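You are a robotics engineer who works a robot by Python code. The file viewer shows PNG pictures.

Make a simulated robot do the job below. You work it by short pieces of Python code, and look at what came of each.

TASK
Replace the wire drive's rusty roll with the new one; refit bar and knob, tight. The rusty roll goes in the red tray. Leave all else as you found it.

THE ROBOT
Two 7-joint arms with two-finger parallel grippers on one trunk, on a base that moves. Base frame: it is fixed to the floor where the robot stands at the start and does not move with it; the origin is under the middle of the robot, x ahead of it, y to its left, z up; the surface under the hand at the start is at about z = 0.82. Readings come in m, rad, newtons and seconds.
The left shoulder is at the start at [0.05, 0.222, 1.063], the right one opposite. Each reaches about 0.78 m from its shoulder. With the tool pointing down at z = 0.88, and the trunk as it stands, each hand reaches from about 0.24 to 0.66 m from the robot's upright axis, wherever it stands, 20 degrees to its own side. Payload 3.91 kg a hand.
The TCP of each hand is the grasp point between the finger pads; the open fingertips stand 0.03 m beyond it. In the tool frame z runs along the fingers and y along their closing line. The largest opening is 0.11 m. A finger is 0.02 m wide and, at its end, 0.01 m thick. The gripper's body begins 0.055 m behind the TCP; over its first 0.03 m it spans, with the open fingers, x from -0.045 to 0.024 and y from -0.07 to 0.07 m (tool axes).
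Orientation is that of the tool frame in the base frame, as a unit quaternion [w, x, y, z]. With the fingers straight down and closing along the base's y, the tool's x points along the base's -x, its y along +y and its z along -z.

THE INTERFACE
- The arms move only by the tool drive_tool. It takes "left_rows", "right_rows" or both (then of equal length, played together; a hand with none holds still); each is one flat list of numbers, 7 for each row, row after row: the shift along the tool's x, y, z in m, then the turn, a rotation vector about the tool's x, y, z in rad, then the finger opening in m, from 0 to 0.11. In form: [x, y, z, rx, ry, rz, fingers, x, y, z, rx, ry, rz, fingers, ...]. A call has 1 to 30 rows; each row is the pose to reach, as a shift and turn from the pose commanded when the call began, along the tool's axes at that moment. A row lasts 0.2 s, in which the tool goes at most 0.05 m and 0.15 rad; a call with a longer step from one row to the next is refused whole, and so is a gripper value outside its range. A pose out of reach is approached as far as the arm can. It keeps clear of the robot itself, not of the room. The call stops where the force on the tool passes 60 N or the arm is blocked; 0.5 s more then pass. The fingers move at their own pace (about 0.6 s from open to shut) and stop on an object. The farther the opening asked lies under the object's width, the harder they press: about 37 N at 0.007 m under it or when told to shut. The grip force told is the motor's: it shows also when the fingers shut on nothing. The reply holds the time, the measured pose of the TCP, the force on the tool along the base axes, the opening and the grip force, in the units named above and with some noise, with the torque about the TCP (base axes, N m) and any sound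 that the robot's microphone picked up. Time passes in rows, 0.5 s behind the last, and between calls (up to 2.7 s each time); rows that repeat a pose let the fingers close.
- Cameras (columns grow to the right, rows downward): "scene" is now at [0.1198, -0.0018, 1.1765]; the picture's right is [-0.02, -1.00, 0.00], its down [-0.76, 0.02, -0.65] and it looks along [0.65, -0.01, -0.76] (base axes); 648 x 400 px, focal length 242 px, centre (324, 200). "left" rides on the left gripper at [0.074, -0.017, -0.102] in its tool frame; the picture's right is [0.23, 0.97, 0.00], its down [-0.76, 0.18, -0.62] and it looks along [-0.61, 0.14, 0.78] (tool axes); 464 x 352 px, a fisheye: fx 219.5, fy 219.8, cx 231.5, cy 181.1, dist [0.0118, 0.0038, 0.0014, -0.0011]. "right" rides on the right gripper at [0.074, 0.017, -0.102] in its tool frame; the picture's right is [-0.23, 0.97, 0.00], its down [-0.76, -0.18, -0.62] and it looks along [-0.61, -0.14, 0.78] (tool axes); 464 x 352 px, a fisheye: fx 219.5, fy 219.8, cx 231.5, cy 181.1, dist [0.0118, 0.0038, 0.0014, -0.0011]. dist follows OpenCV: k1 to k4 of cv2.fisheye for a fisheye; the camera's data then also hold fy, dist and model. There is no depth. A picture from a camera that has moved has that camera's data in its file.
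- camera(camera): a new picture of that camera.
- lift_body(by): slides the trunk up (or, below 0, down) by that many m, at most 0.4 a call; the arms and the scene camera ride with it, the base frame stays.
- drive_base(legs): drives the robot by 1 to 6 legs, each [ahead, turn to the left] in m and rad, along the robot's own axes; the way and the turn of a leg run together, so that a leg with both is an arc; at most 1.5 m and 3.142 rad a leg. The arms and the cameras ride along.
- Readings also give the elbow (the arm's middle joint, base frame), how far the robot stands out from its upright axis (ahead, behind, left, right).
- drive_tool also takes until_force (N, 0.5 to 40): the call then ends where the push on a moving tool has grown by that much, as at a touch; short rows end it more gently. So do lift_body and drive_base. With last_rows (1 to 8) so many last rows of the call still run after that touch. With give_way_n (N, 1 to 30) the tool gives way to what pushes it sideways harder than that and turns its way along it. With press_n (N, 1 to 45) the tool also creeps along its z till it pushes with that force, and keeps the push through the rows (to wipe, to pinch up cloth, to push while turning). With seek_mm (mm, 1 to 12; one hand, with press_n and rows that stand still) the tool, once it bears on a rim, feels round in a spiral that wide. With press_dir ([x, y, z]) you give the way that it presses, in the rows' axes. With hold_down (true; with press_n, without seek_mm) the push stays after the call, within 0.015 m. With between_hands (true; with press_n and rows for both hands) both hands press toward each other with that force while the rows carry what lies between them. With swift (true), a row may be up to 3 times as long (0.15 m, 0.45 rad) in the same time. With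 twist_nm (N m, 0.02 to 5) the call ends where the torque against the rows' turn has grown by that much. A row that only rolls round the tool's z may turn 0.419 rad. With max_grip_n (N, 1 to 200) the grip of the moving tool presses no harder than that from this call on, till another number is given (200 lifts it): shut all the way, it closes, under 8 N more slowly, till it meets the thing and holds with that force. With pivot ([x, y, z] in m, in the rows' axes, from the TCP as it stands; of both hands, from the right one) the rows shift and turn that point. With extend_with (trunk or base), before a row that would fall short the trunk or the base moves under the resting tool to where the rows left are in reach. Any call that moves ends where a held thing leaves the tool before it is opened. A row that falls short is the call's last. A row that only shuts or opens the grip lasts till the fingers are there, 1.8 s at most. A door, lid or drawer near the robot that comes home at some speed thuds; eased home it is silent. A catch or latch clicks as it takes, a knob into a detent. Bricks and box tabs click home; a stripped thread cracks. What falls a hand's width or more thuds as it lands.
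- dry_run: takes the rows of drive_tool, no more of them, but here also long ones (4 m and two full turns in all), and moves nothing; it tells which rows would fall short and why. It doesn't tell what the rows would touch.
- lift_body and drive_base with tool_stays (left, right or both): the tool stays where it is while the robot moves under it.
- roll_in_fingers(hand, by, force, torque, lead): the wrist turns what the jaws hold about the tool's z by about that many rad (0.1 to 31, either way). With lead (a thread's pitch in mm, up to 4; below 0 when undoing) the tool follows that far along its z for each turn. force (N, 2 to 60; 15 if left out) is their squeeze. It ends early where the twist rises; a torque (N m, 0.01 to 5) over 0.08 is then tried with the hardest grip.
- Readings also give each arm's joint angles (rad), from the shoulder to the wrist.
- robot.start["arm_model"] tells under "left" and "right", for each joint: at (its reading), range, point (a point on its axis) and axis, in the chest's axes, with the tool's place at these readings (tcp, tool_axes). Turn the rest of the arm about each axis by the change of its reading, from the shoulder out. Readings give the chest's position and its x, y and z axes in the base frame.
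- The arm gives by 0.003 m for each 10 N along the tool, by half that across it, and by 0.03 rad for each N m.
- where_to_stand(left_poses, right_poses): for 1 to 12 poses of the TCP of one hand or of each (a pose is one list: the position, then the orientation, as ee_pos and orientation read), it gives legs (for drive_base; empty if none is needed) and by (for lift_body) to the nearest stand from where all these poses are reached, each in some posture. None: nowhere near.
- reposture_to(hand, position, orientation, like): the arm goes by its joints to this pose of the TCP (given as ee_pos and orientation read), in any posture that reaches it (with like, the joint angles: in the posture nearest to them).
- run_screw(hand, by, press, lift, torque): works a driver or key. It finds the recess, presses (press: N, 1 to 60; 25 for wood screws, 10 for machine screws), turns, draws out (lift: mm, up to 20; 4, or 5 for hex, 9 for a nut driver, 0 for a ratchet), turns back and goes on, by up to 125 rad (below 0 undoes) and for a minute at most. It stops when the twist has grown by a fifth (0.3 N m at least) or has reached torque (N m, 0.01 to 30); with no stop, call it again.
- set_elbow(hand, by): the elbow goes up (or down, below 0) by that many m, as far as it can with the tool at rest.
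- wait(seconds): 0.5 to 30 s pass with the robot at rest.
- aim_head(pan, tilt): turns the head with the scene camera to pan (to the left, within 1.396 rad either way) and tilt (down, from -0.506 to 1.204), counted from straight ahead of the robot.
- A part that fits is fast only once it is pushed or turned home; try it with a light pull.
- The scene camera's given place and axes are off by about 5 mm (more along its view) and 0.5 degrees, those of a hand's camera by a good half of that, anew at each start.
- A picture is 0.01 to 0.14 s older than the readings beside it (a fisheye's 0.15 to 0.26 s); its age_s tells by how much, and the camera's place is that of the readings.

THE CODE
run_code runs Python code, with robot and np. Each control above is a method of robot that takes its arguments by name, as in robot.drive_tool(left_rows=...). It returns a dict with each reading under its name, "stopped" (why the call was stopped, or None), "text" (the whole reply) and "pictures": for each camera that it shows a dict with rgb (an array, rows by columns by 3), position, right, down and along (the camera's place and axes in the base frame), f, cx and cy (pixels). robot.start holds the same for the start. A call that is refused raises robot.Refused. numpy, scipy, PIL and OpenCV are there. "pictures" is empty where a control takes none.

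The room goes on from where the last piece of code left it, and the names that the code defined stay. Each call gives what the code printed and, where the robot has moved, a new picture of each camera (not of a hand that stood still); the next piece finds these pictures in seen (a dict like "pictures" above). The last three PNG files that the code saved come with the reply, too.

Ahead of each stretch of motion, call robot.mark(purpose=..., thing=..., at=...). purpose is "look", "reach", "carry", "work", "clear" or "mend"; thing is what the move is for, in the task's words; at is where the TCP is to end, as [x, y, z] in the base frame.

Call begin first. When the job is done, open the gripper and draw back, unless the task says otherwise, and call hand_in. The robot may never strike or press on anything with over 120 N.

Request:
begin()

```text
The code runs in /workdir/runs/start0.
time: 0.0
left_ee_pos: [0.4017, 0.0131, 1.046]
left_orientation: [0.0, 0.0, 1.0, 0.0]
left_wrist_force: [-0.4, -0.5, -0.3]
left_wrist_torque: [-0.01, -0.03, -0.02]
left_opening: 0.11
left_grip_force: 0.0
left_joint angles: [1.854, 0.26, -1.351, 1.56, -1.29, 1.857, -1.772]
left_elbow: [0.3325, 0.2807, 1.1481]
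right_ee_pos: [0.3455, -0.3644, 1.0311]
right_orientation: [0.0, 0.0, 1.0, 0.0]
right_wrist_force: [0.0, -0.1, -0.4]
right_wrist_torque: [-0.01, 0.01, 0.01]
right_opening: 0.1102
right_grip_force: 0.0
right_joint angles: [-0.101, 2.053, 0.342, 1.939, -1.044, 1.592, -2.66]
right_elbow: [0.0832, -0.4853, 1.2049]
trunk travel left (down, up): [-0.305, 0.178]
robot x, y, heading: [-0.0001, 0.0034, 0.002]
stands out: [0.448, 0.293, 0.342, 0.555]
chest position: [-0.0007, 0.0002, 1.0628]
chest axes: [[1.0, 0.0, 0.0], [0.0, 1.0, 0.0], [0.0, 0.0, 1.0]]
head pan, tilt: [-0.023, 0.862]
at 0 s; pictures: scene, right, left
```

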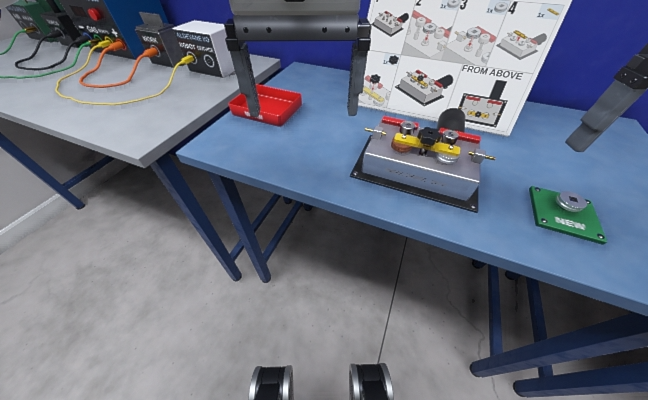

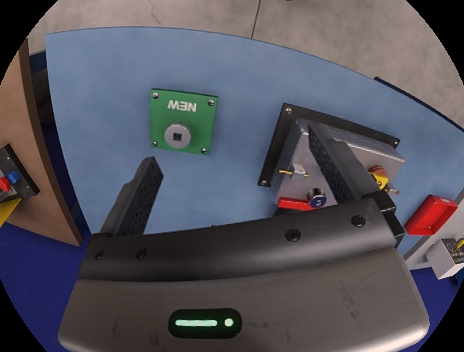

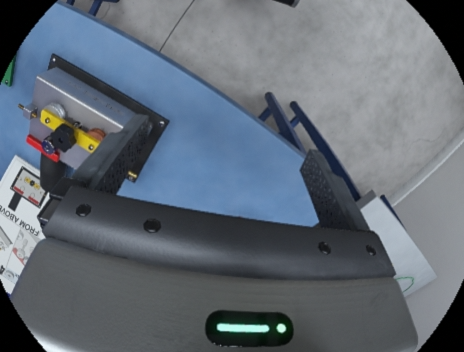

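```python
import numpy as np, cv2
from PIL import Image
print(robot.start.keys())
for k,v in robot.start['pictures'].items():
    print(k,{a:(b if a!='rgb' else b.shape) for a,b in v.items()})
print(robot.start['arm_model'])
def zoom(p,box,s,name):
    im=Image.fromarray(p['rgb']).crop(box)
    im=im.resize((int(im.width*s),int(im.height*s)),Image.LANCZOS); im.save(name)
P0=robot.start['pictures']
zoom(P0['scene'],(340,0,580,140),5,'a.png')
zoom(P0['scene'],(340,100,510,220),7,'b.png')
zoom(P0['left'],(0,40,180,260),5,'c.png')
```

```text
dict_keys(['stopped', 'text', 'time', 'left_ee_pos', 'left_orientation', 'left_wrist_force', 'left_wrist_torque', 'left_opening', 'left_grip_force', 'left_joint angles', 'left_elbow', 'right_ee_pos', 'right_orientation', 'right_wrist_force', 'right_wrist_torque', 'right_opening', 'right_grip_force', 'right_joint angles', 'right_elbow', 'trunk travel left (down, up)', 'robot x, y, heading', 'stands out', 'chest position', 'chest axes', 'head pan, tilt', 'pictures', 'arm_model'])
scene {'position': array([ 0.1198, -0.0018,  1.1765]), 'right': array([-0.0218, -0.9998,  0.    ]), 'down': array([-0.7594,  0.0166, -0.6504]), 'along': array([ 0.6502, -0.0142, -0.7596]), 'f': 241.7, 'cx': 324.0, 'cy': 200.0, 'age_s': 0.044, 'rgb': (400, 648, 3)}
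right {'position': array([ 0.2726, -0.3461,  1.1325]), 'right': array([0.227 , 0.9738, 0.0016]), 'down': array([ 0.7622, -0.1787,  0.6222]), 'along': array([ 0.6063, -0.14  , -0.7829]), 'f': 219.5, 'cx': 231.5, 'cy': 181.1, 'fy': 219.8, 'dist': array([ 0.0118,  0.0038,  0.0014, -0.0011]), 'model': 'fisheye', 'age_s': 0.181, 'rgb': (352, 464, 3)}
left {'position': array([ 0.3293, -0.0016,  1.1483]), 'right': array([-0.226 ,  0.9741,  0.0018]), 'down': array([0.7612, 0.1755, 0.6243]), 'along': array([ 0.6078,  0.1425, -0.7812]), 'f': 219.5, 'cx': 231.5, 'cy': 181.1, 'fy': 219.8, 'dist': array([ 0.0118,  0.0038,  0.0014, -0.0011]), 'model': 'fisheye', 'age_s': 0.183, 'rgb': (352, 464, 3)}
{'left': {'at': [1.85302, 0.25953, -1.35071, 1.55945, -1.2898, 1.85686, -1.77081], 'range': [[-1.15192, 2.96706], [-0.40143, 2.56563], [-2.56563, 2.56563], [0.03491, 2.51327], [-2.86234, 2.86234], [-2.00713, 2.00713], [-3.00197, 3.00197]], 'point': [[0.05, 0.1578, 0.0], [0.05, 0.2222, 0.0], [0.1329, 0.2452, 0.024], [0.3298, 0.2798, 0.0857], [0.3659, 0.1985, 0.117], [0.4032, 0.0143, 0.1724], [0.4032, 0.0143, 0.1174]], 'axis': [[0.0, -1.0, 0.0], [-0.2785, 0.0, 0.9604], [-0.9283, -0.2566, -0.2691], [0.3256, -0.211, -0.9217], [-0.1903, 0.9402, -0.2825], [0.9801, 0.1983, -0.0001], [0.0001, 0.0003, 1.0]], 'slides': [False, False, False, False, False, False, False], 'tcp': [0.4032, 0.0143, -0.0176], 'tool_axes': [[-1.0, 0.0004, 0.0001], [0.0004, 1.0, -0.0003], [-0.0001, -0.0003, -1.0]]}, 'right': {'at': [-0.1021, 2.05233, 0.34278, 1.93854, -1.04441, 1.59191, -2.65901], 'range': [[-1.15192, 2.96706], [-0.40143, 2.56563], [-2.56563, 2.56563], [0.03491, 2.51327], [-2.86234, 2.86234], [-2.00713, 2.00713], [-3.00197, 3.00197]], 'point': [[0.05, -0.1578, 0.0], [0.05, -0.2222, 0.0], [0.0542, -0.3014, 0.0411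], [0.0834, -0.4829, 0.1411], [0.1728, -0.4556, 0.1531], [0.3463, -0.3647, 0.1573], [0.3463, -0.3647, 0.1023]], 'axis': [[0.0, -1.0, 0.0], [-0.9948, 0.0, 0.1019], [0.0472, -0.8863, 0.4607], [-0.2494, 0.4362, 0.8646], [0.8856, 0.4639, 0.0214], [-0.464, 0.8858, 0.0003], [0.0001, 0.0004, -1.0]], 'slides': [False, False, False, False, False, False, False], 'tcp': [0.3463, -0.3646, -0.0327], 'tool_axes': [[-1.0, 0.0, -0.0001], [0.0, 1.0, 0.0004], [0.0001, 0.0004, -1.0]]}}
at 0 s; pictures: a.png, b.png, c.png
```

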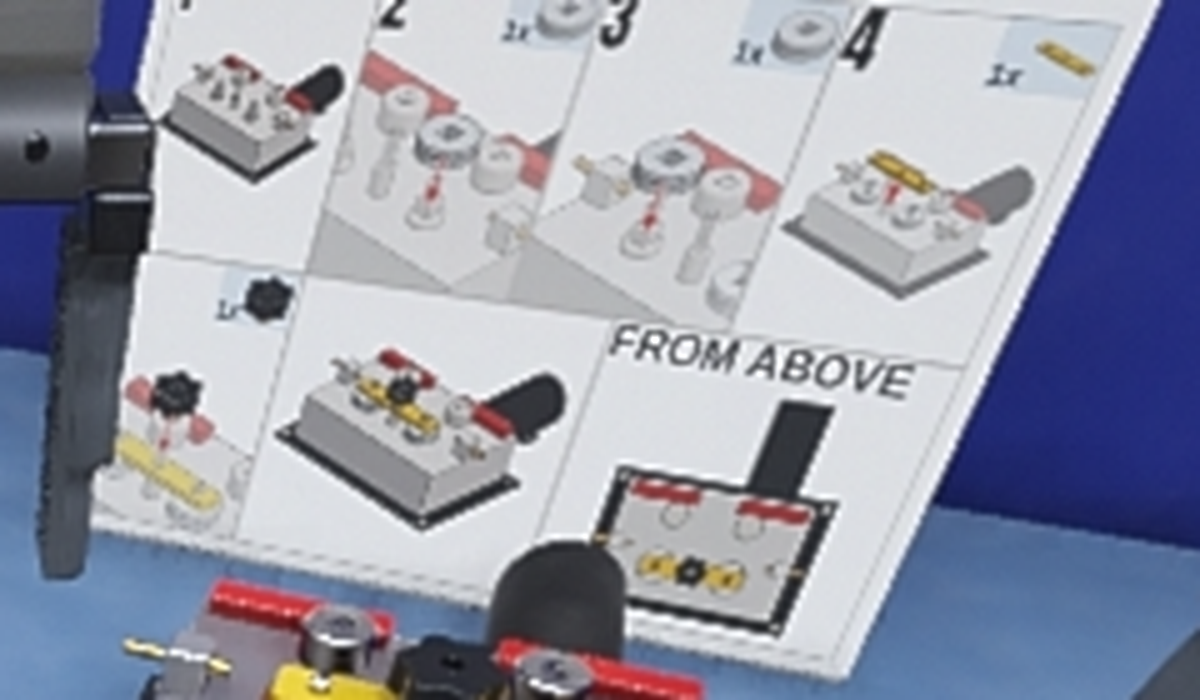

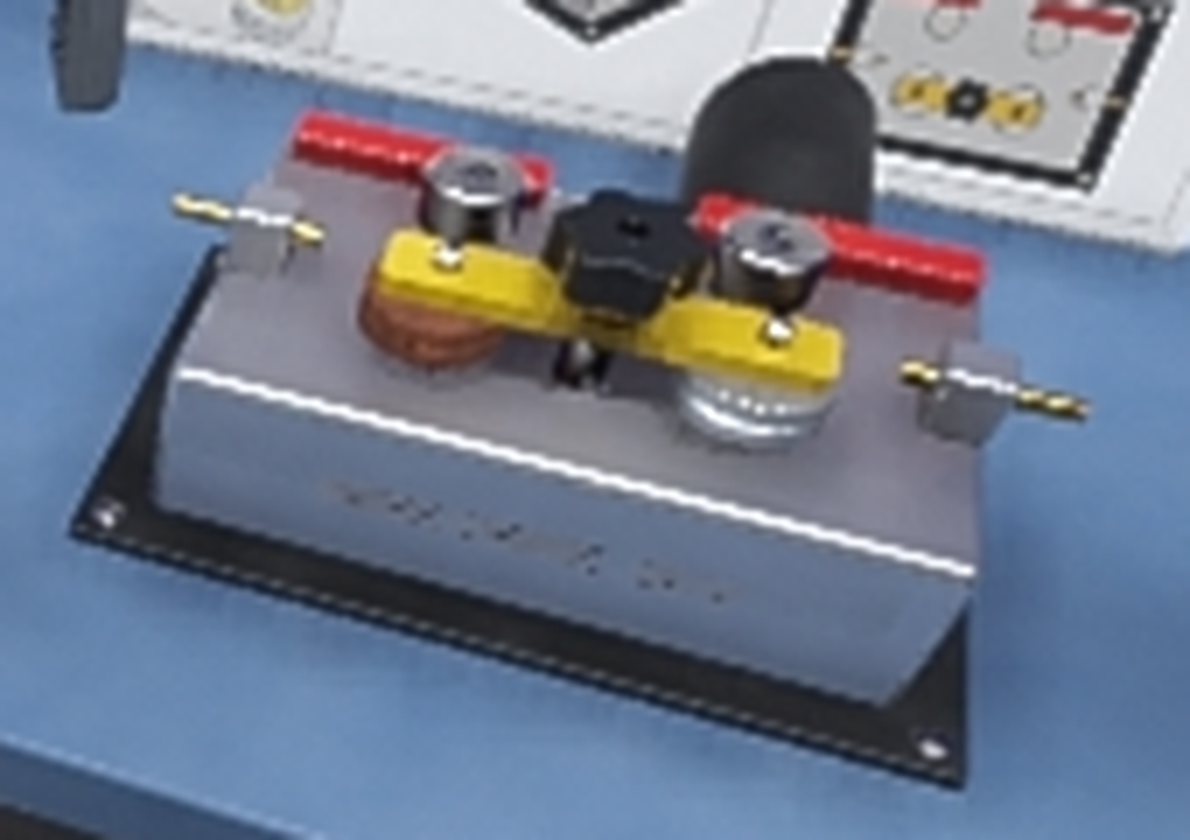

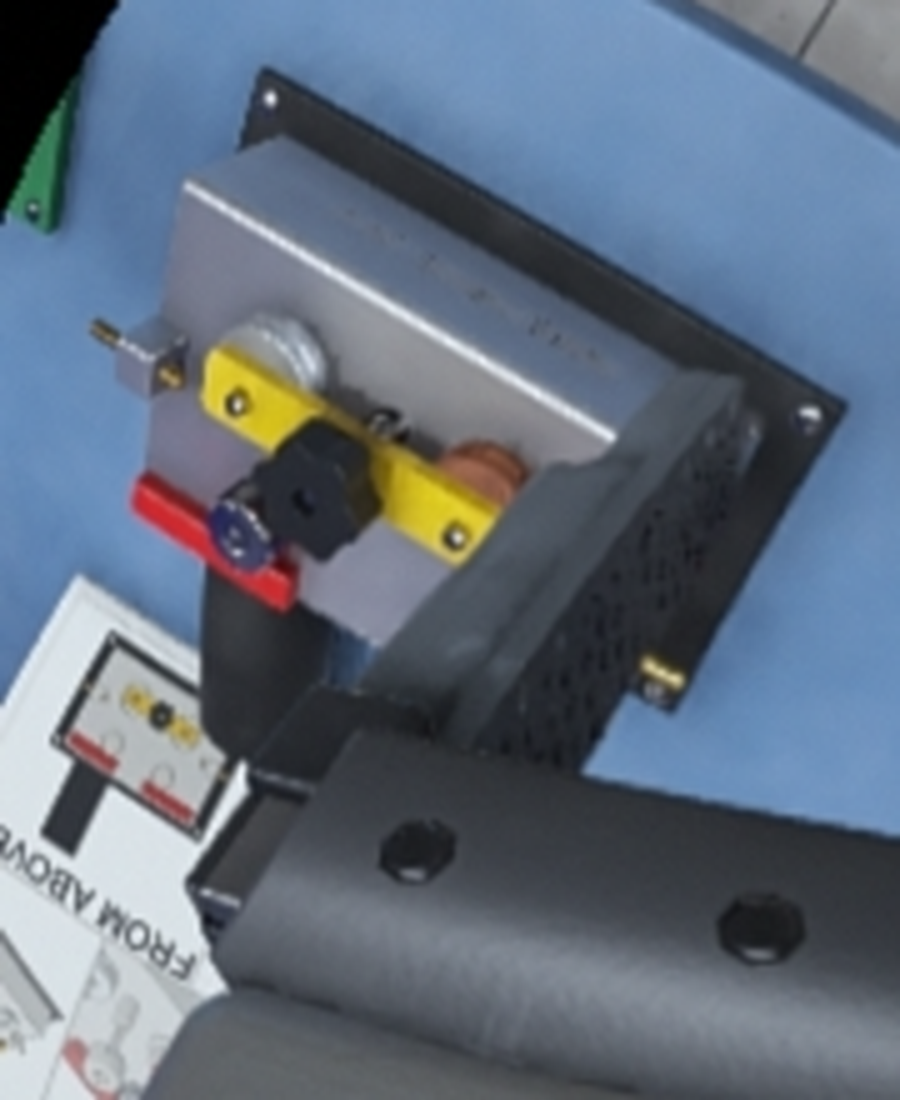

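```python
def cam(name,n=6):
    ps=[robot.camera(camera=name)['pictures'][name] for i in range(n)]
    p=dict(ps[-1]); p['rgb']=np.clip(np.mean([q['rgb'].astype(float) for q in ps],0)+0.5,0,255).astype(np.uint8)
    for k in ['position','right','down','along']:
        p[k]=np.mean([q[k] for q in ps],0)
    return p
r=robot.camera(camera='scene'); print(r['text'])
S0=cam('scene');R0=cam('right');L0=cam('left')
zoom(R0,(130,70,240,170),8,'a.png')
zoom(R0,(250,90,420,230),6,'b.png')
zoom(S0,(510,170,620,250),9,'c.png')
print(robot.camera(camera='scene')['text'])
```

```text
taken
taken
at 0 s; pictures: a.png, b.png, c.png
```

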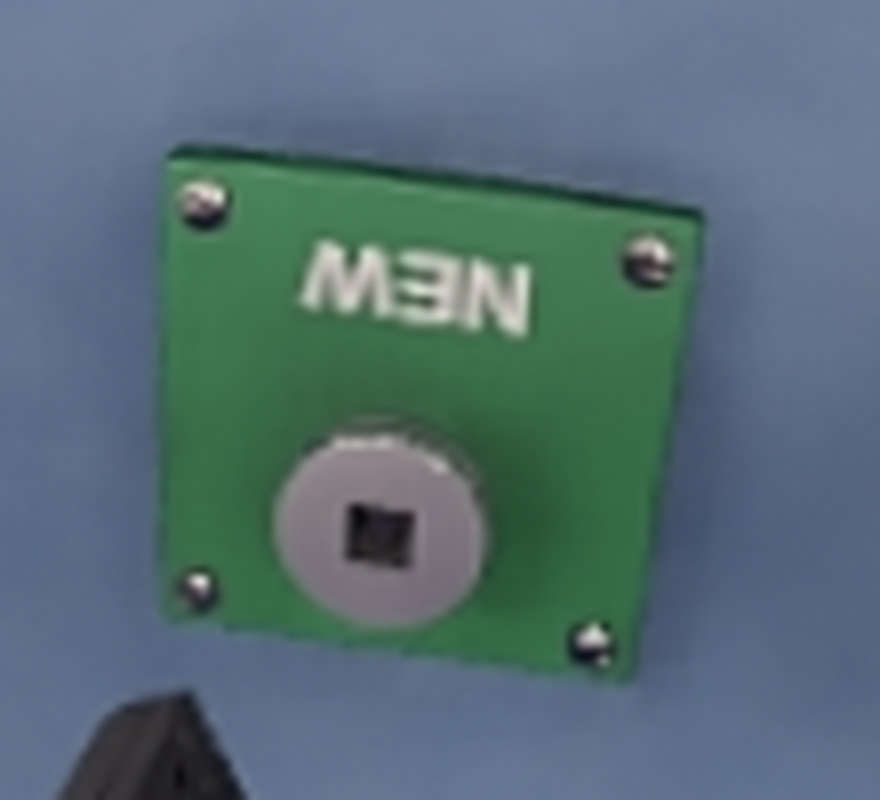

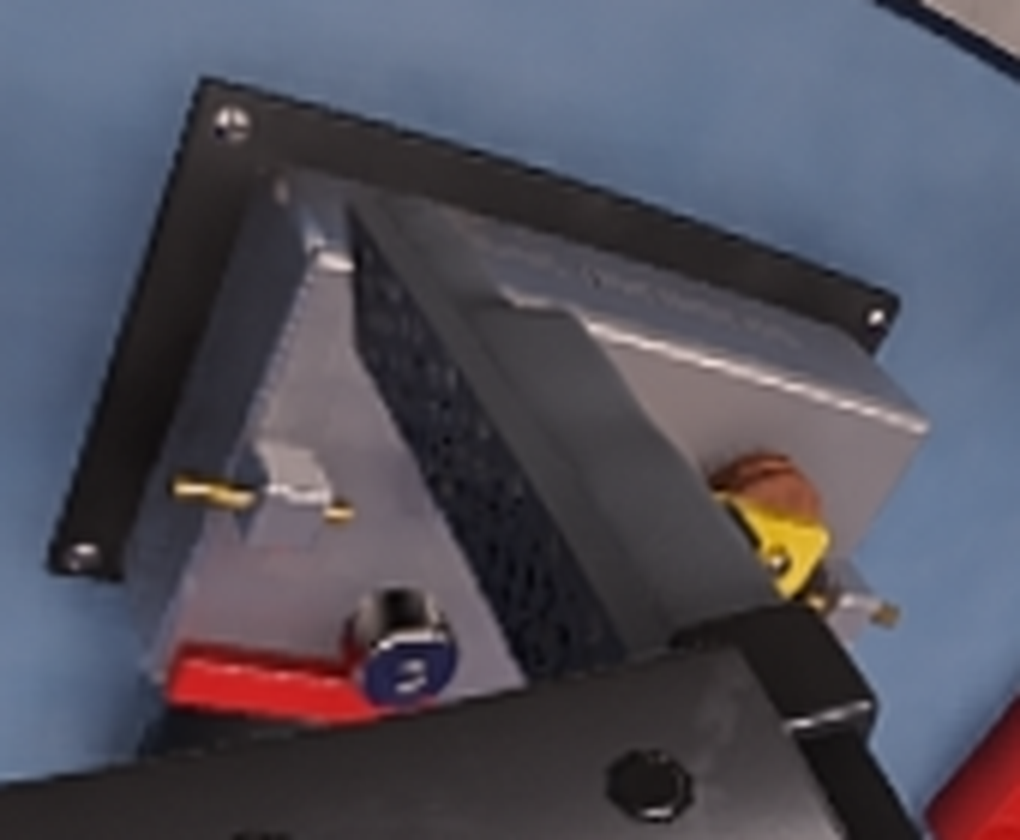

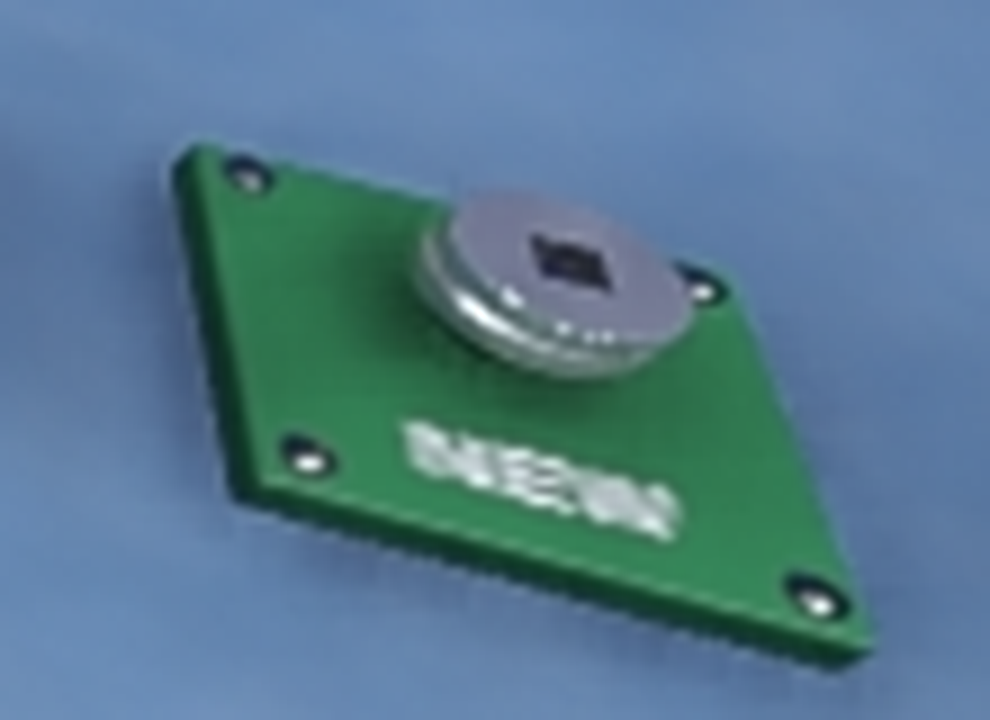

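```python
from scipy.spatial.transform import Rotation as Rot
from scipy.optimize import least_squares
def Rc(p):
    M=np.array([p['right'],p['down'],p['along']]); u,s,vt=np.linalg.svd(M); return u@vt
def ray(p,u,v):
    x=(u-p['cx'])/p['f']; y=(v-p['cy'])/p.get('fy',p['f'])
    if p.get('model')=='fisheye':
        td=np.hypot(x,y); t=td; k=p['dist']
        for i in range(20): t=td/(1+k[0]*t**2+k[1]*t**4+k[2]*t**6+k[3]*t**8)
        d=np.array([x/td*np.sin(t),y/td*np.sin(t),np.cos(t)])
    else: d=np.array([x,y,1.]); d/=np.linalg.norm(d)
    return np.array(p['position']),Rc(p).T@d
def proj(p,X):
    X=np.asarray(X,float); c=(X-p['position'])@Rc(p).T
    if p.get('model')=='fisheye':
        r=np.hypot(c[...,0],c[...,1])+1e-12; t=np.arctan2(r,c[...,2]); k=p['dist']
        td=t*(1+k[0]*t**2+k[1]*t**4+k[2]*t**6+k[3]*t**8)
        x=c[...,0]/r*td;y=c[...,1]/r*td
    else: x=c[...,0]/c[...,2];y=c[...,1]/c[...,2]
    return np.stack([x*p['f']+p['cx'],y*p.get('fy',p['f'])+p['cy']],-1)
def onz(p,u,v,z):
    o,d=ray(p,u,v); return o+d*(z-o[2])/d[2]
def tri(*obs):
    A=np.zeros((3,3));b=np.zeros(3);rs=[]
    for p,u,v in obs:
        o,d=ray(p,u,v);M=np.eye(3)-np.outer(d,d);A+=M;b+=M@o;rs.append((o,M))
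    X=np.linalg.solve(A,b); return X.round(4),[round(float(np.linalg.norm(M@(X-o))),4) for o,M in rs]
def zp(box,s,x,y): return (box[0]+x/s-0.5,box[1]+y/s-0.5)
np.set_printoptions(precision=4,suppress=True,linewidth=150)
sb=lambda x,y:(S0,*zp((340,100),7,x,y))
lb=lambda x,y:(L0,*zp((0,40),5,x,y))
rb=lambda x,y:(R0,*zp((250,90),6,x,y))
ra=lambda x,y:(R0,*zp((130,70),8,x,y))
sc=lambda x,y:(S0,*zp((510,170),9,x,y))
print('plate screw FR',tri(sb(932,748),lb(270,98),rb(232,123)))
print('plate screw FL',tri(sb(108,515),lb(808,415),rb(877,317)))
print('plate corner FR',tri(sb(965,785),lb(263,68),rb(203,78)))
print('plate corner FL',tri(sb(70,532),lb(848,403),rb(900,300)))
print('top corner FR',tri(sb(973,572),lb(185,184),rb(315,255)))
print('top corner FL',tri(sb(177,373),rb(928,428)))
print('pin L',tri(sb(449,255),lb(455,538),rb(778,560)))
print('pin R',tri(sb(777,329),lb(237,402)))
print('knob top',tri(sb(632,226),lb(304,500)))
print('idler R',tri(sb(778,238),lb(238,537),rb(408,673)))
print('new roll',tri(sc(570,262),ra(380,535)))
print('new screws',tri(sc(250,175),ra(592,642)),tri(sc(308,455),ra(648,262)),tri(sc(815,598),ra(203,204)))
def ortho(p,c,z,half,res=0.0002,name=None,ang=0):
    n=int(2*half/res); g=(np.arange(n)+0.5)*res-half
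    U,V=np.meshgrid(g,g)
    # picture up = direction ang from +x ; right = -y
    ex=np.array([np.cos(ang),np.sin(ang)]);ey=np.array([np.sin(ang),-np.cos(ang)])
    X=np.stack([c[0]-V*ex[0]+U*ey[0],c[1]-V*ex[1]+U*ey[1],np.full_like(U,z)],-1)
    uv=proj(p,X).astype(np.float32)
    im=cv2.remap(p['rgb'],uv[...,0],uv[...,1],cv2.INTER_CUBIC)
    if name: Image.fromarray(im).save(name)
    return im
ortho(S0,(0.5,-0.15),0.82,0.45,0.001,'a.png');
zoom(S0,(0,0,648,400),2,'b.png')
```

```text
plate screw FR (array([ 0.395 , -0.2874,  0.829 ]), [0.004, 0.0039, 0.0023])
plate screw FL (array([ 0.488 , -0.0783,  0.8286]), [0.0042, 0.0034, 0.0012])
plate corner FR (array([ 0.3842, -0.2927,  0.8262]), [0.004, 0.0034, 0.0017])
plate corner FL (array([ 0.4843, -0.0667,  0.8251]), [0.0041, 0.0038, 0.0017])
top corner FR (array([ 0.4102, -0.2812,  0.879 ]), [0.0046, 0.0036, 0.0017])
top corner FL (array([ 0.4971, -0.0904,  0.8755]), [0.0006, 0.0006])
pin L (array([ 0.5014, -0.1637,  0.9095]), [0.0043, 0.0033, 0.0015])
pin R (array([ 0.4574, -0.2294,  0.9207]), [0.0021, 0.0021])
knob top (array([ 0.4724, -0.1913,  0.9406]), [0.0021, 0.0021])
idler R (array([ 0.5235, -0.2652,  0.899 ]), [0.0043, 0.0034, 0.0015])
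new roll (array([ 0.394 , -0.4557,  0.8477]), [0.0007, 0.0007])
new screws (array([ 0.4361, -0.4294,  0.8285]), [0.0009, 0.0009]) (array([ 0.3623, -0.397 ,  0.8278]), [0.0006, 0.0006]) (array([ 0.3286, -0.4728,  0.827 ]), [0.0004, 0.0004])
at 0 s; pictures: a.png, b.png
```

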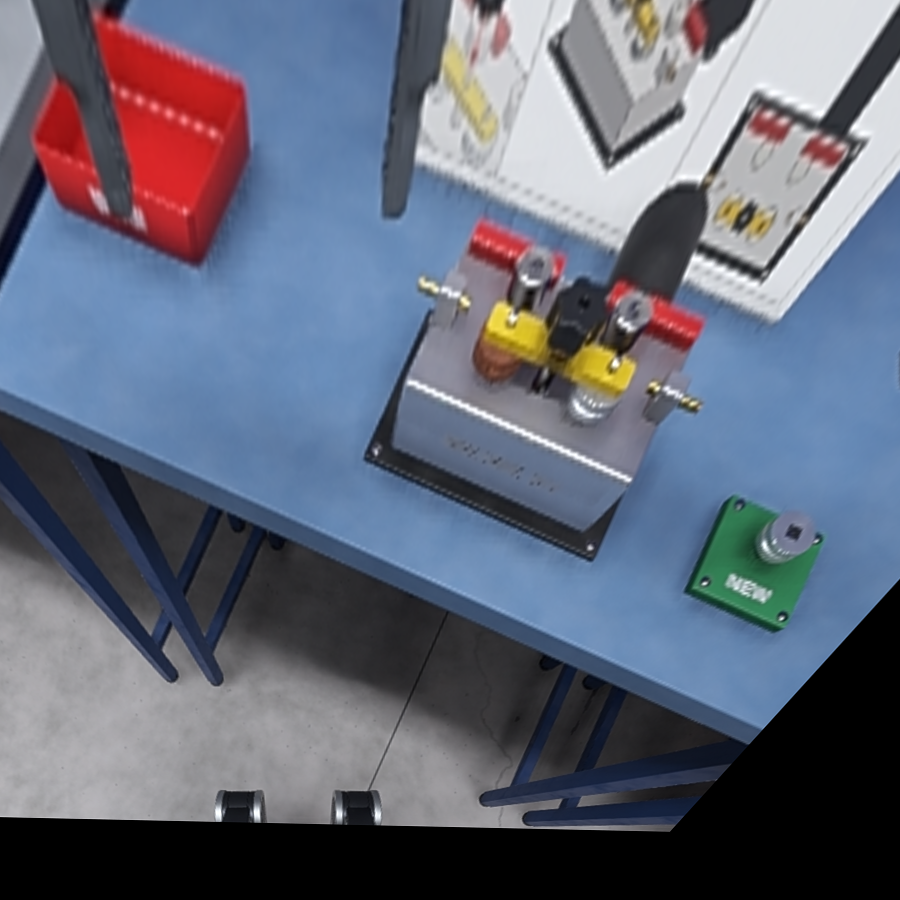

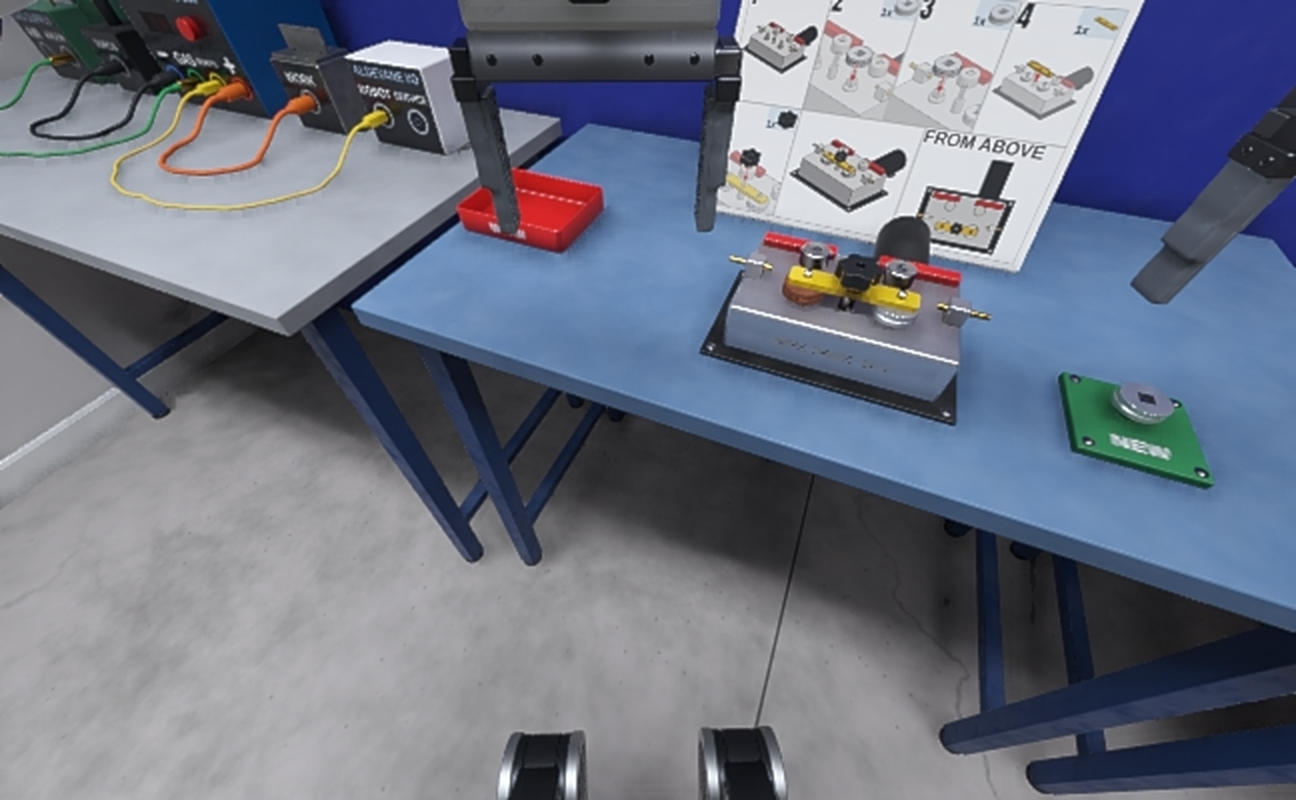

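```python
zoom(S0,(220,75,310,135),10,'a.png')
zoom(R0,(395,180,464,250),10,'b.png')
s2=lambda x,y:(S0,*zp((0,0),2,x,y))
print(onz(*s2(564,251),0.82),onz(*s2(465,229),0.82),onz(*s2(605,208),0.82))
for z in (0.85,0.855,0.86): print([onz(*s2(*q),z) for q in [(556,226),(458,207),(523,170),(601,186)]])
print('table',onz(*s2(355,307),0.82),onz(*s2(1295,603),0.82),onz(*s2(590,125),0.82))
print('sheet',onz(*s2(718,212),0.82),onz(*s2(1018,270),0.82))
print('legs',onz(*s2(532,560),0),onz(*s2(470,555),0),onz(*s2(950,740),0),onz(*s2(1035,780),0),onz(*s2(545,735),0.1))
def Rdown(yaw): return Rot.from_euler('z',yaw)*Rot.from_quat([0,1,0,0])
def q_of(R): q=R.as_quat(); return [float(q[3]),float(q[0]),float(q[1]),float(q[2])]
def R_of(q): return Rot.from_quat([q[1],q[2],q[3],q[0]])
TH=-0.415
pose=lambda p,yaw:[float(x) for x in p]+q_of(Rdown(yaw))
try:
    r=robot.where_to_stand(left_poses=[pose((0.501,-0.164,0.91),TH-np.pi/2),pose((0.501,-0.164,1.0),TH-np.pi/2),pose((0.775,0.15,0.86),TH),pose((0.775,0.15,0.93),TH)],
      right_poses=[pose((0.483,-0.2,0.94),TH),pose((0.483,-0.2,0.93),TH+np.pi/2),pose((0.501,-0.164,0.91),TH+np.pi/2),pose((0.394,-0.456,0.86),TH)])
    print(r)
except Exception as e: print(e)
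```

```text
[0.6885 0.0982 0.82  ] [0.7467 0.2415 0.82  ] [0.8011 0.0483 0.82  ]
[array([0.6987, 0.1054, 0.85  ]), array([0.7508, 0.2432, 0.85  ]), array([0.861 , 0.1717, 0.85  ]), array([0.8072, 0.0521, 0.85  ])]
[array([0.6898, 0.1038, 0.855 ]), array([0.7412, 0.2395, 0.855 ]), array([0.8496, 0.169 , 0.855 ]), array([0.7966, 0.0513, 0.855 ])]
[array([0.681 , 0.1022, 0.86  ]), array([0.7315, 0.2357, 0.86  ]), array([0.8383, 0.1664, 0.86  ]), array([0.7861, 0.0505, 0.86  ])]
table [0.5766 0.3308 0.82  ] [ 0.2248 -0.4661  0.82  ] [1.1174 0.0885 0.82  ]
sheet [ 0.7858 -0.1171  0.82  ] [ 0.6328 -0.4796  0.82  ]
legs [0.6101 0.2801 0.    ] [0.6265 0.4379 0.    ] [ 0.2205 -0.6067  0.    ] [ 0.1545 -0.7427  0.    ] [0.2357 0.1873 0.1   ]
{'stopped': None, 'text': 'legs: [[0.225, 0.0], [0.0, -0.262]]\nby: 0.0', 'legs': [[0.225, 0.0], [0.0, -0.262]], 'by': 0.0, 'pictures': {}}
at 0 s; pictures: scene, a.png, b.png
```

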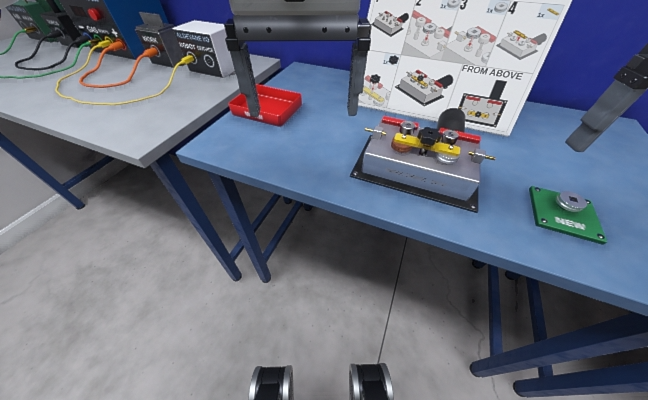

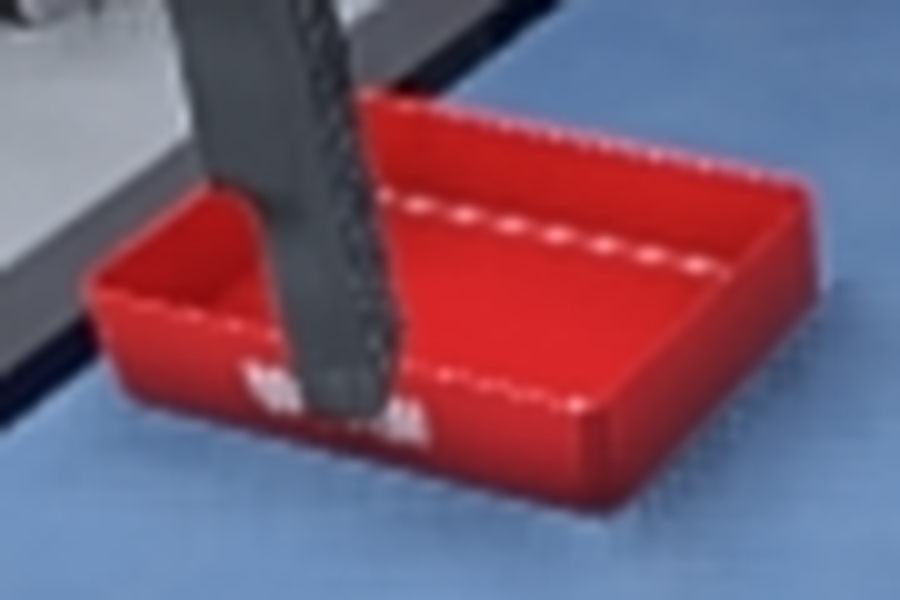

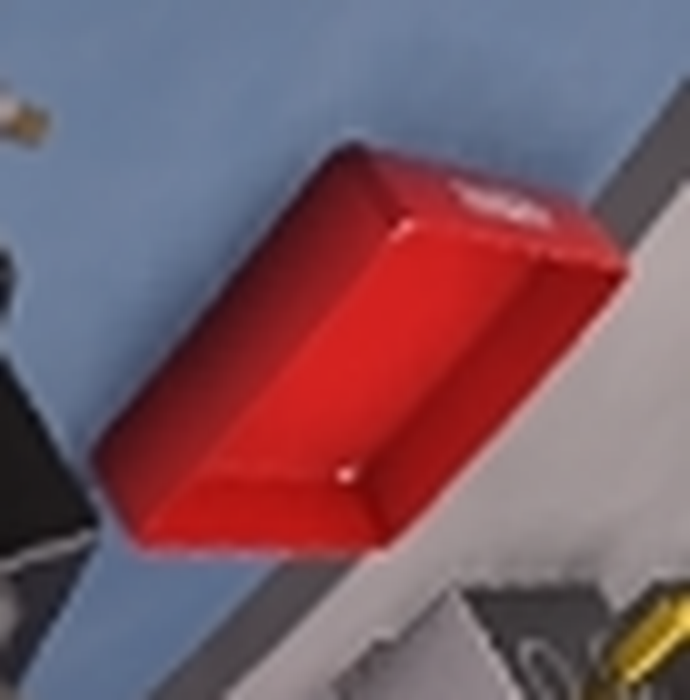

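```python
AM=robot.start['arm_model']
def fk(h,q,allp=False):
    m=AM[h]; R=np.eye(3); t=np.zeros(3); pts=[]
    for i in range(7):
        a=np.array(m['axis'][i]);a=a/np.linalg.norm(a); p=np.array(m['point'][i]); pts.append(R@p+t)
        Ri=Rot.from_rotvec(a*(q[i]-m['at'][i])).as_matrix()
        t=t+R@(p-Ri@p); R=R@Ri
    P=R@np.array(m['tcp'])+t; M=R@np.array(m['tool_axes']).T
    return (P,M,pts) if allp else (P,M)
def ik(h,p,R,stand,q0=None,w=0.003):
    m=AM[h]; lo,hi=np.array(m['range']).T
    B=Rot.from_euler('z',stand[2]); pc=B.inv().apply(np.array(p)-[stand[0],stand[1],stand[3]]); Rc_=(B.inv()*R)
    q0=np.array(m['at'] if q0 is None else q0)
    def f(q):
        P,M=fk(h,q)
        return np.r_[(P-pc),0.2*(Rot.from_matrix(M)*Rc_.inv()).as_rotvec(),w*((q-(lo+hi)/2)/((hi-lo)/2))**4]
    s=least_squares(f,np.clip(q0,lo+1e-3,hi-1e-3),bounds=(lo,hi))
    return s.x.round(2),round(float(np.linalg.norm(s.fun[:6])),4),(B.apply(fk(h,s.x,True)[2][3])+[stand[0],stand[1],stand[3]]).round(2)
for st in [(0.16,-0.03,-0.35,1.063),(0.15,0,-0.415,1.063),(0.17,-0.025,-0.3,1.12)]:
    print(st)
    for h,p,y in [('left',(0.501,-0.164,0.91),-1.57),('left',(0.501,-0.164,0.91),-0.8),('left',(0.501,-0.164,1.02),-1.57),('left',(0.76,0.13,0.86),-1.57),('left',(0.76,0.13,0.86),0),('left',(0.76,0.13,0.93),0),
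      ('right',(0.483,-0.2,0.94),0),('right',(0.483,-0.2,0.93),1.57),('right',(0.501,-0.164,0.91),1.57),('right',(0.501,-0.164,1.02),1.57),('right',(0.394,-0.456,0.86),0),('right',(0.394,-0.456,0.86),1.57)]:
        print(' ',h,p,y,*ik(h,p,Rdown(TH+y),st))
```

```text
(0.16, -0.03, -0.35, 1.063)
  left (0.501, -0.164, 0.91) -1.57 [ 1.61  0.24 -1.49  1.9  -1.57  1.66 -3.  ] 0.0319 [0.58 0.11 1.08]
  left (0.501, -0.164, 0.91) -0.8 [ 1.83  0.25 -1.72  1.81 -1.35  1.43 -2.48] 0.0 [0.57 0.11 1.13]
  left (0.501, -0.164, 1.02) -1.57 [ 1.61  0.15 -1.12  1.78 -1.46  2.01 -3.  ] 0.0319 [0.57 0.09 1.08]
  left (0.76, 0.13, 0.86) -1.57 [ 2.11  0.81 -2.57  1.99 -2.13  0.93 -3.  ] 0.1538 [0.53 0.29 1.16]
  left (0.76, 0.13, 0.86) 0 [ 1.63  0.96 -1.7   1.38 -1.52  1.49 -2.79] 0.0001 [0.54 0.31 1.07]
  left (0.76, 0.13, 0.93) 0 [ 1.82  0.94 -1.77  1.36 -1.43  1.61 -2.8 ] 0.0001 [0.54 0.31 1.11]
  right (0.483, -0.2, 0.94) 0 [-1.15  2.57  1.36  2.05 -1.26  1.33 -1.66] 0.0293 [ 0.31 -0.47  1.16]
  right (0.483, -0.2, 0.93) 1.57 [-1.15  2.57  1.35  2.16 -1.37  1.3  -3.  ] 0.0434 [ 0.31 -0.47  1.16]
  right (0.501, -0.164, 0.91) 1.57 [-1.15  2.57  1.29  2.17 -1.42  1.14 -3.  ] 0.0682 [ 0.31 -0.48  1.16]
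  right (0.501, -0.164, 1.02) 1.57 [-1.15  2.57  1.62  2.06 -1.23  1.45 -3.  ] 0.0678 [ 0.3  -0.47  1.17]
  right (0.394, -0.456, 0.86) 0 [-0.65  2.1   0.39  2.08 -1.34  1.1  -2.36] 0.0 [ 0.15 -0.53  1.18]
  right (0.394, -0.456, 0.86) 1.57 [-0.51  2.57 -0.14  2.37 -2.09  0.34 -3.  ] 0.0733 [ 0.2  -0.46  1.27]
(0.15, 0, -0.415, 1.063)
  left (0.501, -0.164, 0.91) -1.57 [ 1.63  0.24 -1.51  1.83 -1.57  1.64 -3.  ] 0.0331 [0.57 0.11 1.08]
  left (0.501, -0.164, 0.91) -0.8 [ 1.82  0.24 -1.72  1.73 -1.35  1.44 -2.48] 0.0 [0.57 0.12 1.13]
  left (0.501, -0.164, 1.02) -1.57 [ 1.61  0.15 -1.13  1.71 -1.5   2.01 -3.  ] 0.0343 [0.57 0.09 1.08]
  left (0.76, 0.13, 0.86) -1.57 [ 2.12  0.83 -2.57  1.98 -2.1   0.94 -3.  ] 0.15 [0.54 0.3  1.16]
  left (0.76, 0.13, 0.86) 0 [ 1.63  0.98 -1.7   1.38 -1.52  1.49 -2.74] 0.0 [0.55 0.32 1.07]
  left (0.76, 0.13, 0.93) 0 [ 1.83  0.96 -1.78  1.36 -1.43  1.61 -2.76] 0.0001 [0.55 0.32 1.11]
  right (0.483, -0.2, 0.94) 0 [-1.15  2.57  1.33  1.99 -1.26  1.32 -1.79] 0.0339 [ 0.27 -0.45  1.16]
  right (0.483, -0.2, 0.93) 1.57 [-1.15  2.57  1.33  2.15 -1.44  1.27 -3.  ] 0.0602 [ 0.27 -0.45  1.16]
  right (0.501, -0.164, 0.91) 1.57 [-1.15  2.57  1.27  2.17 -1.49  1.12 -3.  ] 0.0792 [ 0.27 -0.45  1.16]
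  right (0.501, -0.164, 1.02) 1.57 [-1.15  2.57  1.6   2.06 -1.29  1.43 -3.  ] 0.0814 [ 0.27 -0.45  1.17]
  right (0.394, -0.456, 0.86) 0 [-0.78  2.19  0.5   1.91 -1.26  1.09 -2.49] 0.0 [ 0.14 -0.5   1.18]
  right (0.394, -0.456, 0.86) 1.57 [-0.57  2.57 -0.1   2.26 -2.16  0.28 -3.  ] 0.0857 [ 0.18 -0.43  1.26]
(0.17, -0.025, -0.3, 1.12)
  left (0.501, -0.164, 0.91) -1.57 [ 1.73  0.14 -1.79  1.88 -1.57  1.35 -3.  ] 0.0301 [0.57 0.11 1.16]
  left (0.501, -0.164, 0.91) -0.8 [ 1.69  0.15 -1.76  1.77 -1.49  1.38 -2.46] 0.0 [0.57 0.11 1.15]
  left (0.501, -0.164, 1.02) -1.57 [ 1.54  0.11 -1.24  1.82 -1.57  1.91 -3.  ] 0.0333 [0.57 0.1  1.12]
  left (0.76, 0.13, 0.86) -1.57 [ 1.96  0.74 -2.57  1.9  -2.23  0.79 -3.  ] 0.1357 [0.55 0.29 1.19]
  left (0.76, 0.13, 0.86) 0 [ 1.49  0.87 -1.68  1.34 -1.58  1.39 -2.77] 0.0001 [0.54 0.32 1.1 ]
  left (0.76, 0.13, 0.93) 0 [ 1.67  0.88 -1.72  1.37 -1.5   1.51 -2.77] 0.0001 [0.54 0.32 1.14]
  right (0.483, -0.2, 0.94) 0 [-1.15  2.57  1.17  2.12 -1.35  1.2  -1.59] 0.0181 [ 0.34 -0.46  1.22]
  right (0.483, -0.2, 0.93) 1.57 [-1.15  2.57  1.14  2.19 -1.46  1.16 -3.  ] 0.0278 [ 0.34 -0.46  1.22]
  right (0.501, -0.164, 0.91) 1.57 [-1.15  2.57  1.1   2.2  -1.5   1.01 -3.  ] 0.0571 [ 0.34 -0.46  1.22]
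  right (0.501, -0.164, 1.02) 1.57 [-1.15  2.57  1.45  2.11 -1.29  1.37 -3.  ] 0.0438 [ 0.34 -0.46  1.22]
  right (0.394, -0.456, 0.86) 0 [-0.67  2.05  0.2   2.11 -1.49  0.95 -2.31] 0.0 [ 0.17 -0.53  1.22]
  right (0.394, -0.456, 0.86) 1.57 [-0.65  2.57 -0.23  2.28 -2.15  0.22 -3.  ] 0.0465 [ 0.26 -0.46  1.3 ]
at 0 s; pictures: none, as the robot has not moved
```

```python
qn=[1.5,0.7,-1.5,1.8,-1.5,1.5,-1]
for st in [(0.15,-0.03,-0.40,1.063),(0.16,-0.025,-0.3,1.063)]:
    print(st)
    for h,p,y in [('left',(0.501,-0.164,0.91),1.57),('left',(0.483,-0.2,0.93),1.57),('left',(0.501,-0.164,1.02),1.57),('left',(0.76,0.13,0.86),1.57),('left',(0.76,0.13,0.95),1.57),
      ('right',(0.483,-0.2,0.94),0),('right',(0.483,-0.2,1.02),-0.8),('right',(0.483,-0.2,0.93),-1.57),('right',(0.501,-0.164,0.91),-1.57),('right',(0.501,-0.164,1.02),-1.57),('right',(0.394,-0.456,0.86),0),('right',(0.394,-0.456,0.86),-1.57),('right',(0.41,-0.36,0.85),-1.57)]:
        print(' ',h,p,y,*ik(h,p,Rdown(TH+y),st,qn))
ims=[ortho(p,c,0.936,0.04,0.0002,ang=TH) for p,c in ((S0,(0.479,-0.195)),(L0,(0.476,-0.195)))]
Image.fromarray(np.hstack(ims)).save('a.png')
```

```text
(0.15, -0.03, -0.4, 1.063)
  left (0.501, -0.164, 0.91) 1.57 [ 1.88  0.31 -1.79  1.83 -1.31  1.39 -0.12] 0.0 [0.57 0.11 1.15]
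  left (0.483, -0.2, 0.93) 1.57 [ 1.93  0.18 -1.77  1.72 -1.23  1.39 -0.11] 0.0 [0.55 0.08 1.16]
  left (0.501, -0.164, 1.02) 1.57 [ 2.17  0.29 -1.77  1.71 -1.01  1.49 -0.25] 0.0 [0.53 0.12 1.22]
  left (0.76, 0.13, 0.86) 1.57 [ 1.64  1.02 -1.72  1.37 -1.52  1.49 -1.24] 0.0 [0.54 0.31 1.07]
  left (0.76, 0.13, 0.95) 1.57 [ 1.93  0.98 -1.86  1.34 -1.38  1.63 -1.26] 0.0 [0.53 0.31 1.12]
  right (0.483, -0.2, 0.94) 0 [ 1.96  0.35 -1.78  1.86 -1.23  1.41 -1.69] 0.0 [ 0.32 -0.44  1.17]
  right (0.483, -0.2, 1.02) -0.8 [ 2.18  0.34 -1.78  1.76 -1.01  1.49 -0.99] 0.0 [ 0.3  -0.42  1.22]
  right (0.483, -0.2, 0.93) -1.57 [ 1.94  0.35 -1.79  1.86 -1.26  1.4  -0.11] 0.0 [ 0.32 -0.44  1.16]
  right (0.501, -0.164, 0.91) -1.57 [ 1.88  0.22 -1.78  1.76 -1.3   1.38 -0.07] 0.0 [ 0.35 -0.41  1.15]
  right (0.501, -0.164, 1.02) -1.57 [ 2.16  0.21 -1.77  1.65 -1.    1.48 -0.2 ] 0.0 [ 0.32 -0.39  1.22]
  right (0.394, -0.456, 0.86) 0 [ 1.64  1.19 -1.7   2.   -1.57  1.5  -2.32] 0.0 [ 0.12 -0.55  1.07]
  right (0.394, -0.456, 0.86) -1.57 [ 1.64  1.19 -1.7   2.01 -1.57  1.5  -0.75] 0.0 [ 0.12 -0.55  1.07]
  right (0.41, -0.36, 0.85) -1.57 [ 1.66  0.97 -1.75  2.13 -1.59  1.45 -0.4 ] 0.0 [ 0.19 -0.54  1.08]
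(0.16, -0.025, -0.3, 1.063)
  left (0.501, -0.164, 0.91) 1.57 [ 1.88  0.16 -1.77  1.74 -1.29  1.38 -0.16] 0.0 [0.55 0.12 1.15]
  left (0.483, -0.2, 0.93) 1.57 [ 1.92  0.03 -1.74  1.63 -1.23  1.4  -0.15] 0.0 [0.54 0.08 1.16]
  left (0.501, -0.164, 1.02) 1.57 [ 2.16  0.15 -1.75  1.62 -0.99  1.48 -0.3 ] 0.0 [0.52 0.12 1.23]
  left (0.76, 0.13, 0.86) 1.57 [ 1.65  0.85 -1.74  1.31 -1.49  1.48 -1.23] 0.0 [0.54 0.31 1.08]
  left (0.76, 0.13, 0.95) 1.57 [ 1.9   0.82 -1.86  1.27 -1.34  1.6  -1.26] 0.0 [0.53 0.31 1.13]
  right (0.483, -0.2, 0.94) 0 [ 1.98  0.51 -1.78  2.   -1.25  1.42 -1.61] 0.0 [ 0.34 -0.45  1.17]
  right (0.483, -0.2, 1.02) -0.8 [ 2.19  0.5  -1.78  1.89 -1.02  1.51 -0.91] 0.0 [ 0.32 -0.44  1.22]
  right (0.483, -0.2, 0.93) -1.57 [ 1.95  0.51 -1.79  2.   -1.28  1.41 -0.03] 0.0 [ 0.34 -0.45  1.16]
  right (0.501, -0.164, 0.91) -1.57 [ 1.89  0.38 -1.79  1.91 -1.32  1.39  0.02] 0.0 [ 0.37 -0.42  1.15]
  right (0.501, -0.164, 1.02) -1.57 [ 2.18  0.36 -1.77  1.79 -1.01  1.49 -0.11] 0.0 [ 0.34 -0.4   1.22]
  right (0.394, -0.456, 0.86) 0 [ 1.53  1.41 -1.57  2.11 -1.6   1.54 -2.33] 0.0 [ 0.12 -0.55  1.06]
  right (0.394, -0.456, 0.86) -1.57 [ 1.52  1.41 -1.57  2.11 -1.6   1.54 -0.76] 0.0 [ 0.12 -0.55  1.06]
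  right (0.41, -0.36, 0.85) -1.57 [ 1.61  1.17 -1.71  2.25 -1.62  1.48 -0.38] 0.0 [ 0.19 -0.55  1.07]
at 0 s; pictures: a.png
```

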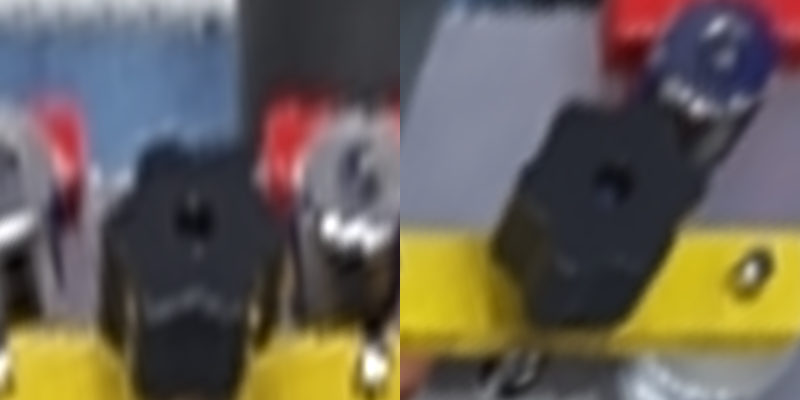

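```python
robot.mark(purpose="reach",thing="knob",at=[0.536,-0.157,1.046])
r=robot.drive_base(legs=[[0.16,-0.36]]); print(r['text'])
S1=cam('scene');L1=cam('left');R1=cam('right')
zoom(L1,(100,20,340,220),5,'a.png')
zoom(S1,(240,130,440,290),5,'b.png')
zoom(R1,(130,70,330,220),5,'c.png')
```

```text
time: 1.8
left_ee_pos: [0.535, -0.159, 1.0456]
left_orientation: [0.001, 0.182, 0.983, -0.001]
left_wrist_force: [0.2, 0.0, -0.2]
left_wrist_torque: [-0.01, 0.02, -0.02]
left_opening: 0.11
left_grip_force: 0.1
left_joint angles: [1.854, 0.26, -1.349, 1.562, -1.29, 1.857, -1.77]
left_elbow: [0.5675, 0.1151, 1.1484]
right_ee_pos: [0.3481, -0.4922, 1.0307]
right_orientation: [0.0, 0.182, 0.983, 0.001]
right_wrist_force: [0.2, 0.0, 0.0]
right_wrist_torque: [-0.01, 0.0, 0.0]
right_opening: 0.1102
right_grip_force: 0.1
right_joint angles: [-0.103, 2.053, 0.344, 1.939, -1.044, 1.592, -2.658]
right_elbow: [0.0576, -0.506, 1.2051]
trunk travel left (down, up): [-0.305, 0.178]
robot x, y, heading: [0.1533, -0.029, -0.368]
stands out: [0.448, 0.293, 0.342, 0.556]
chest position: [0.155, -0.0284, 1.0636]
chest axes: [[0.9339, -0.3576, -0.0002], [0.3576, 0.9339, 0.0001], [0.0001, -0.0001, 1.0]]
head pan, tilt: [-0.023, 0.862]
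at 2 s; pictures: scene, right, left, a.png, b.png, c.png
```

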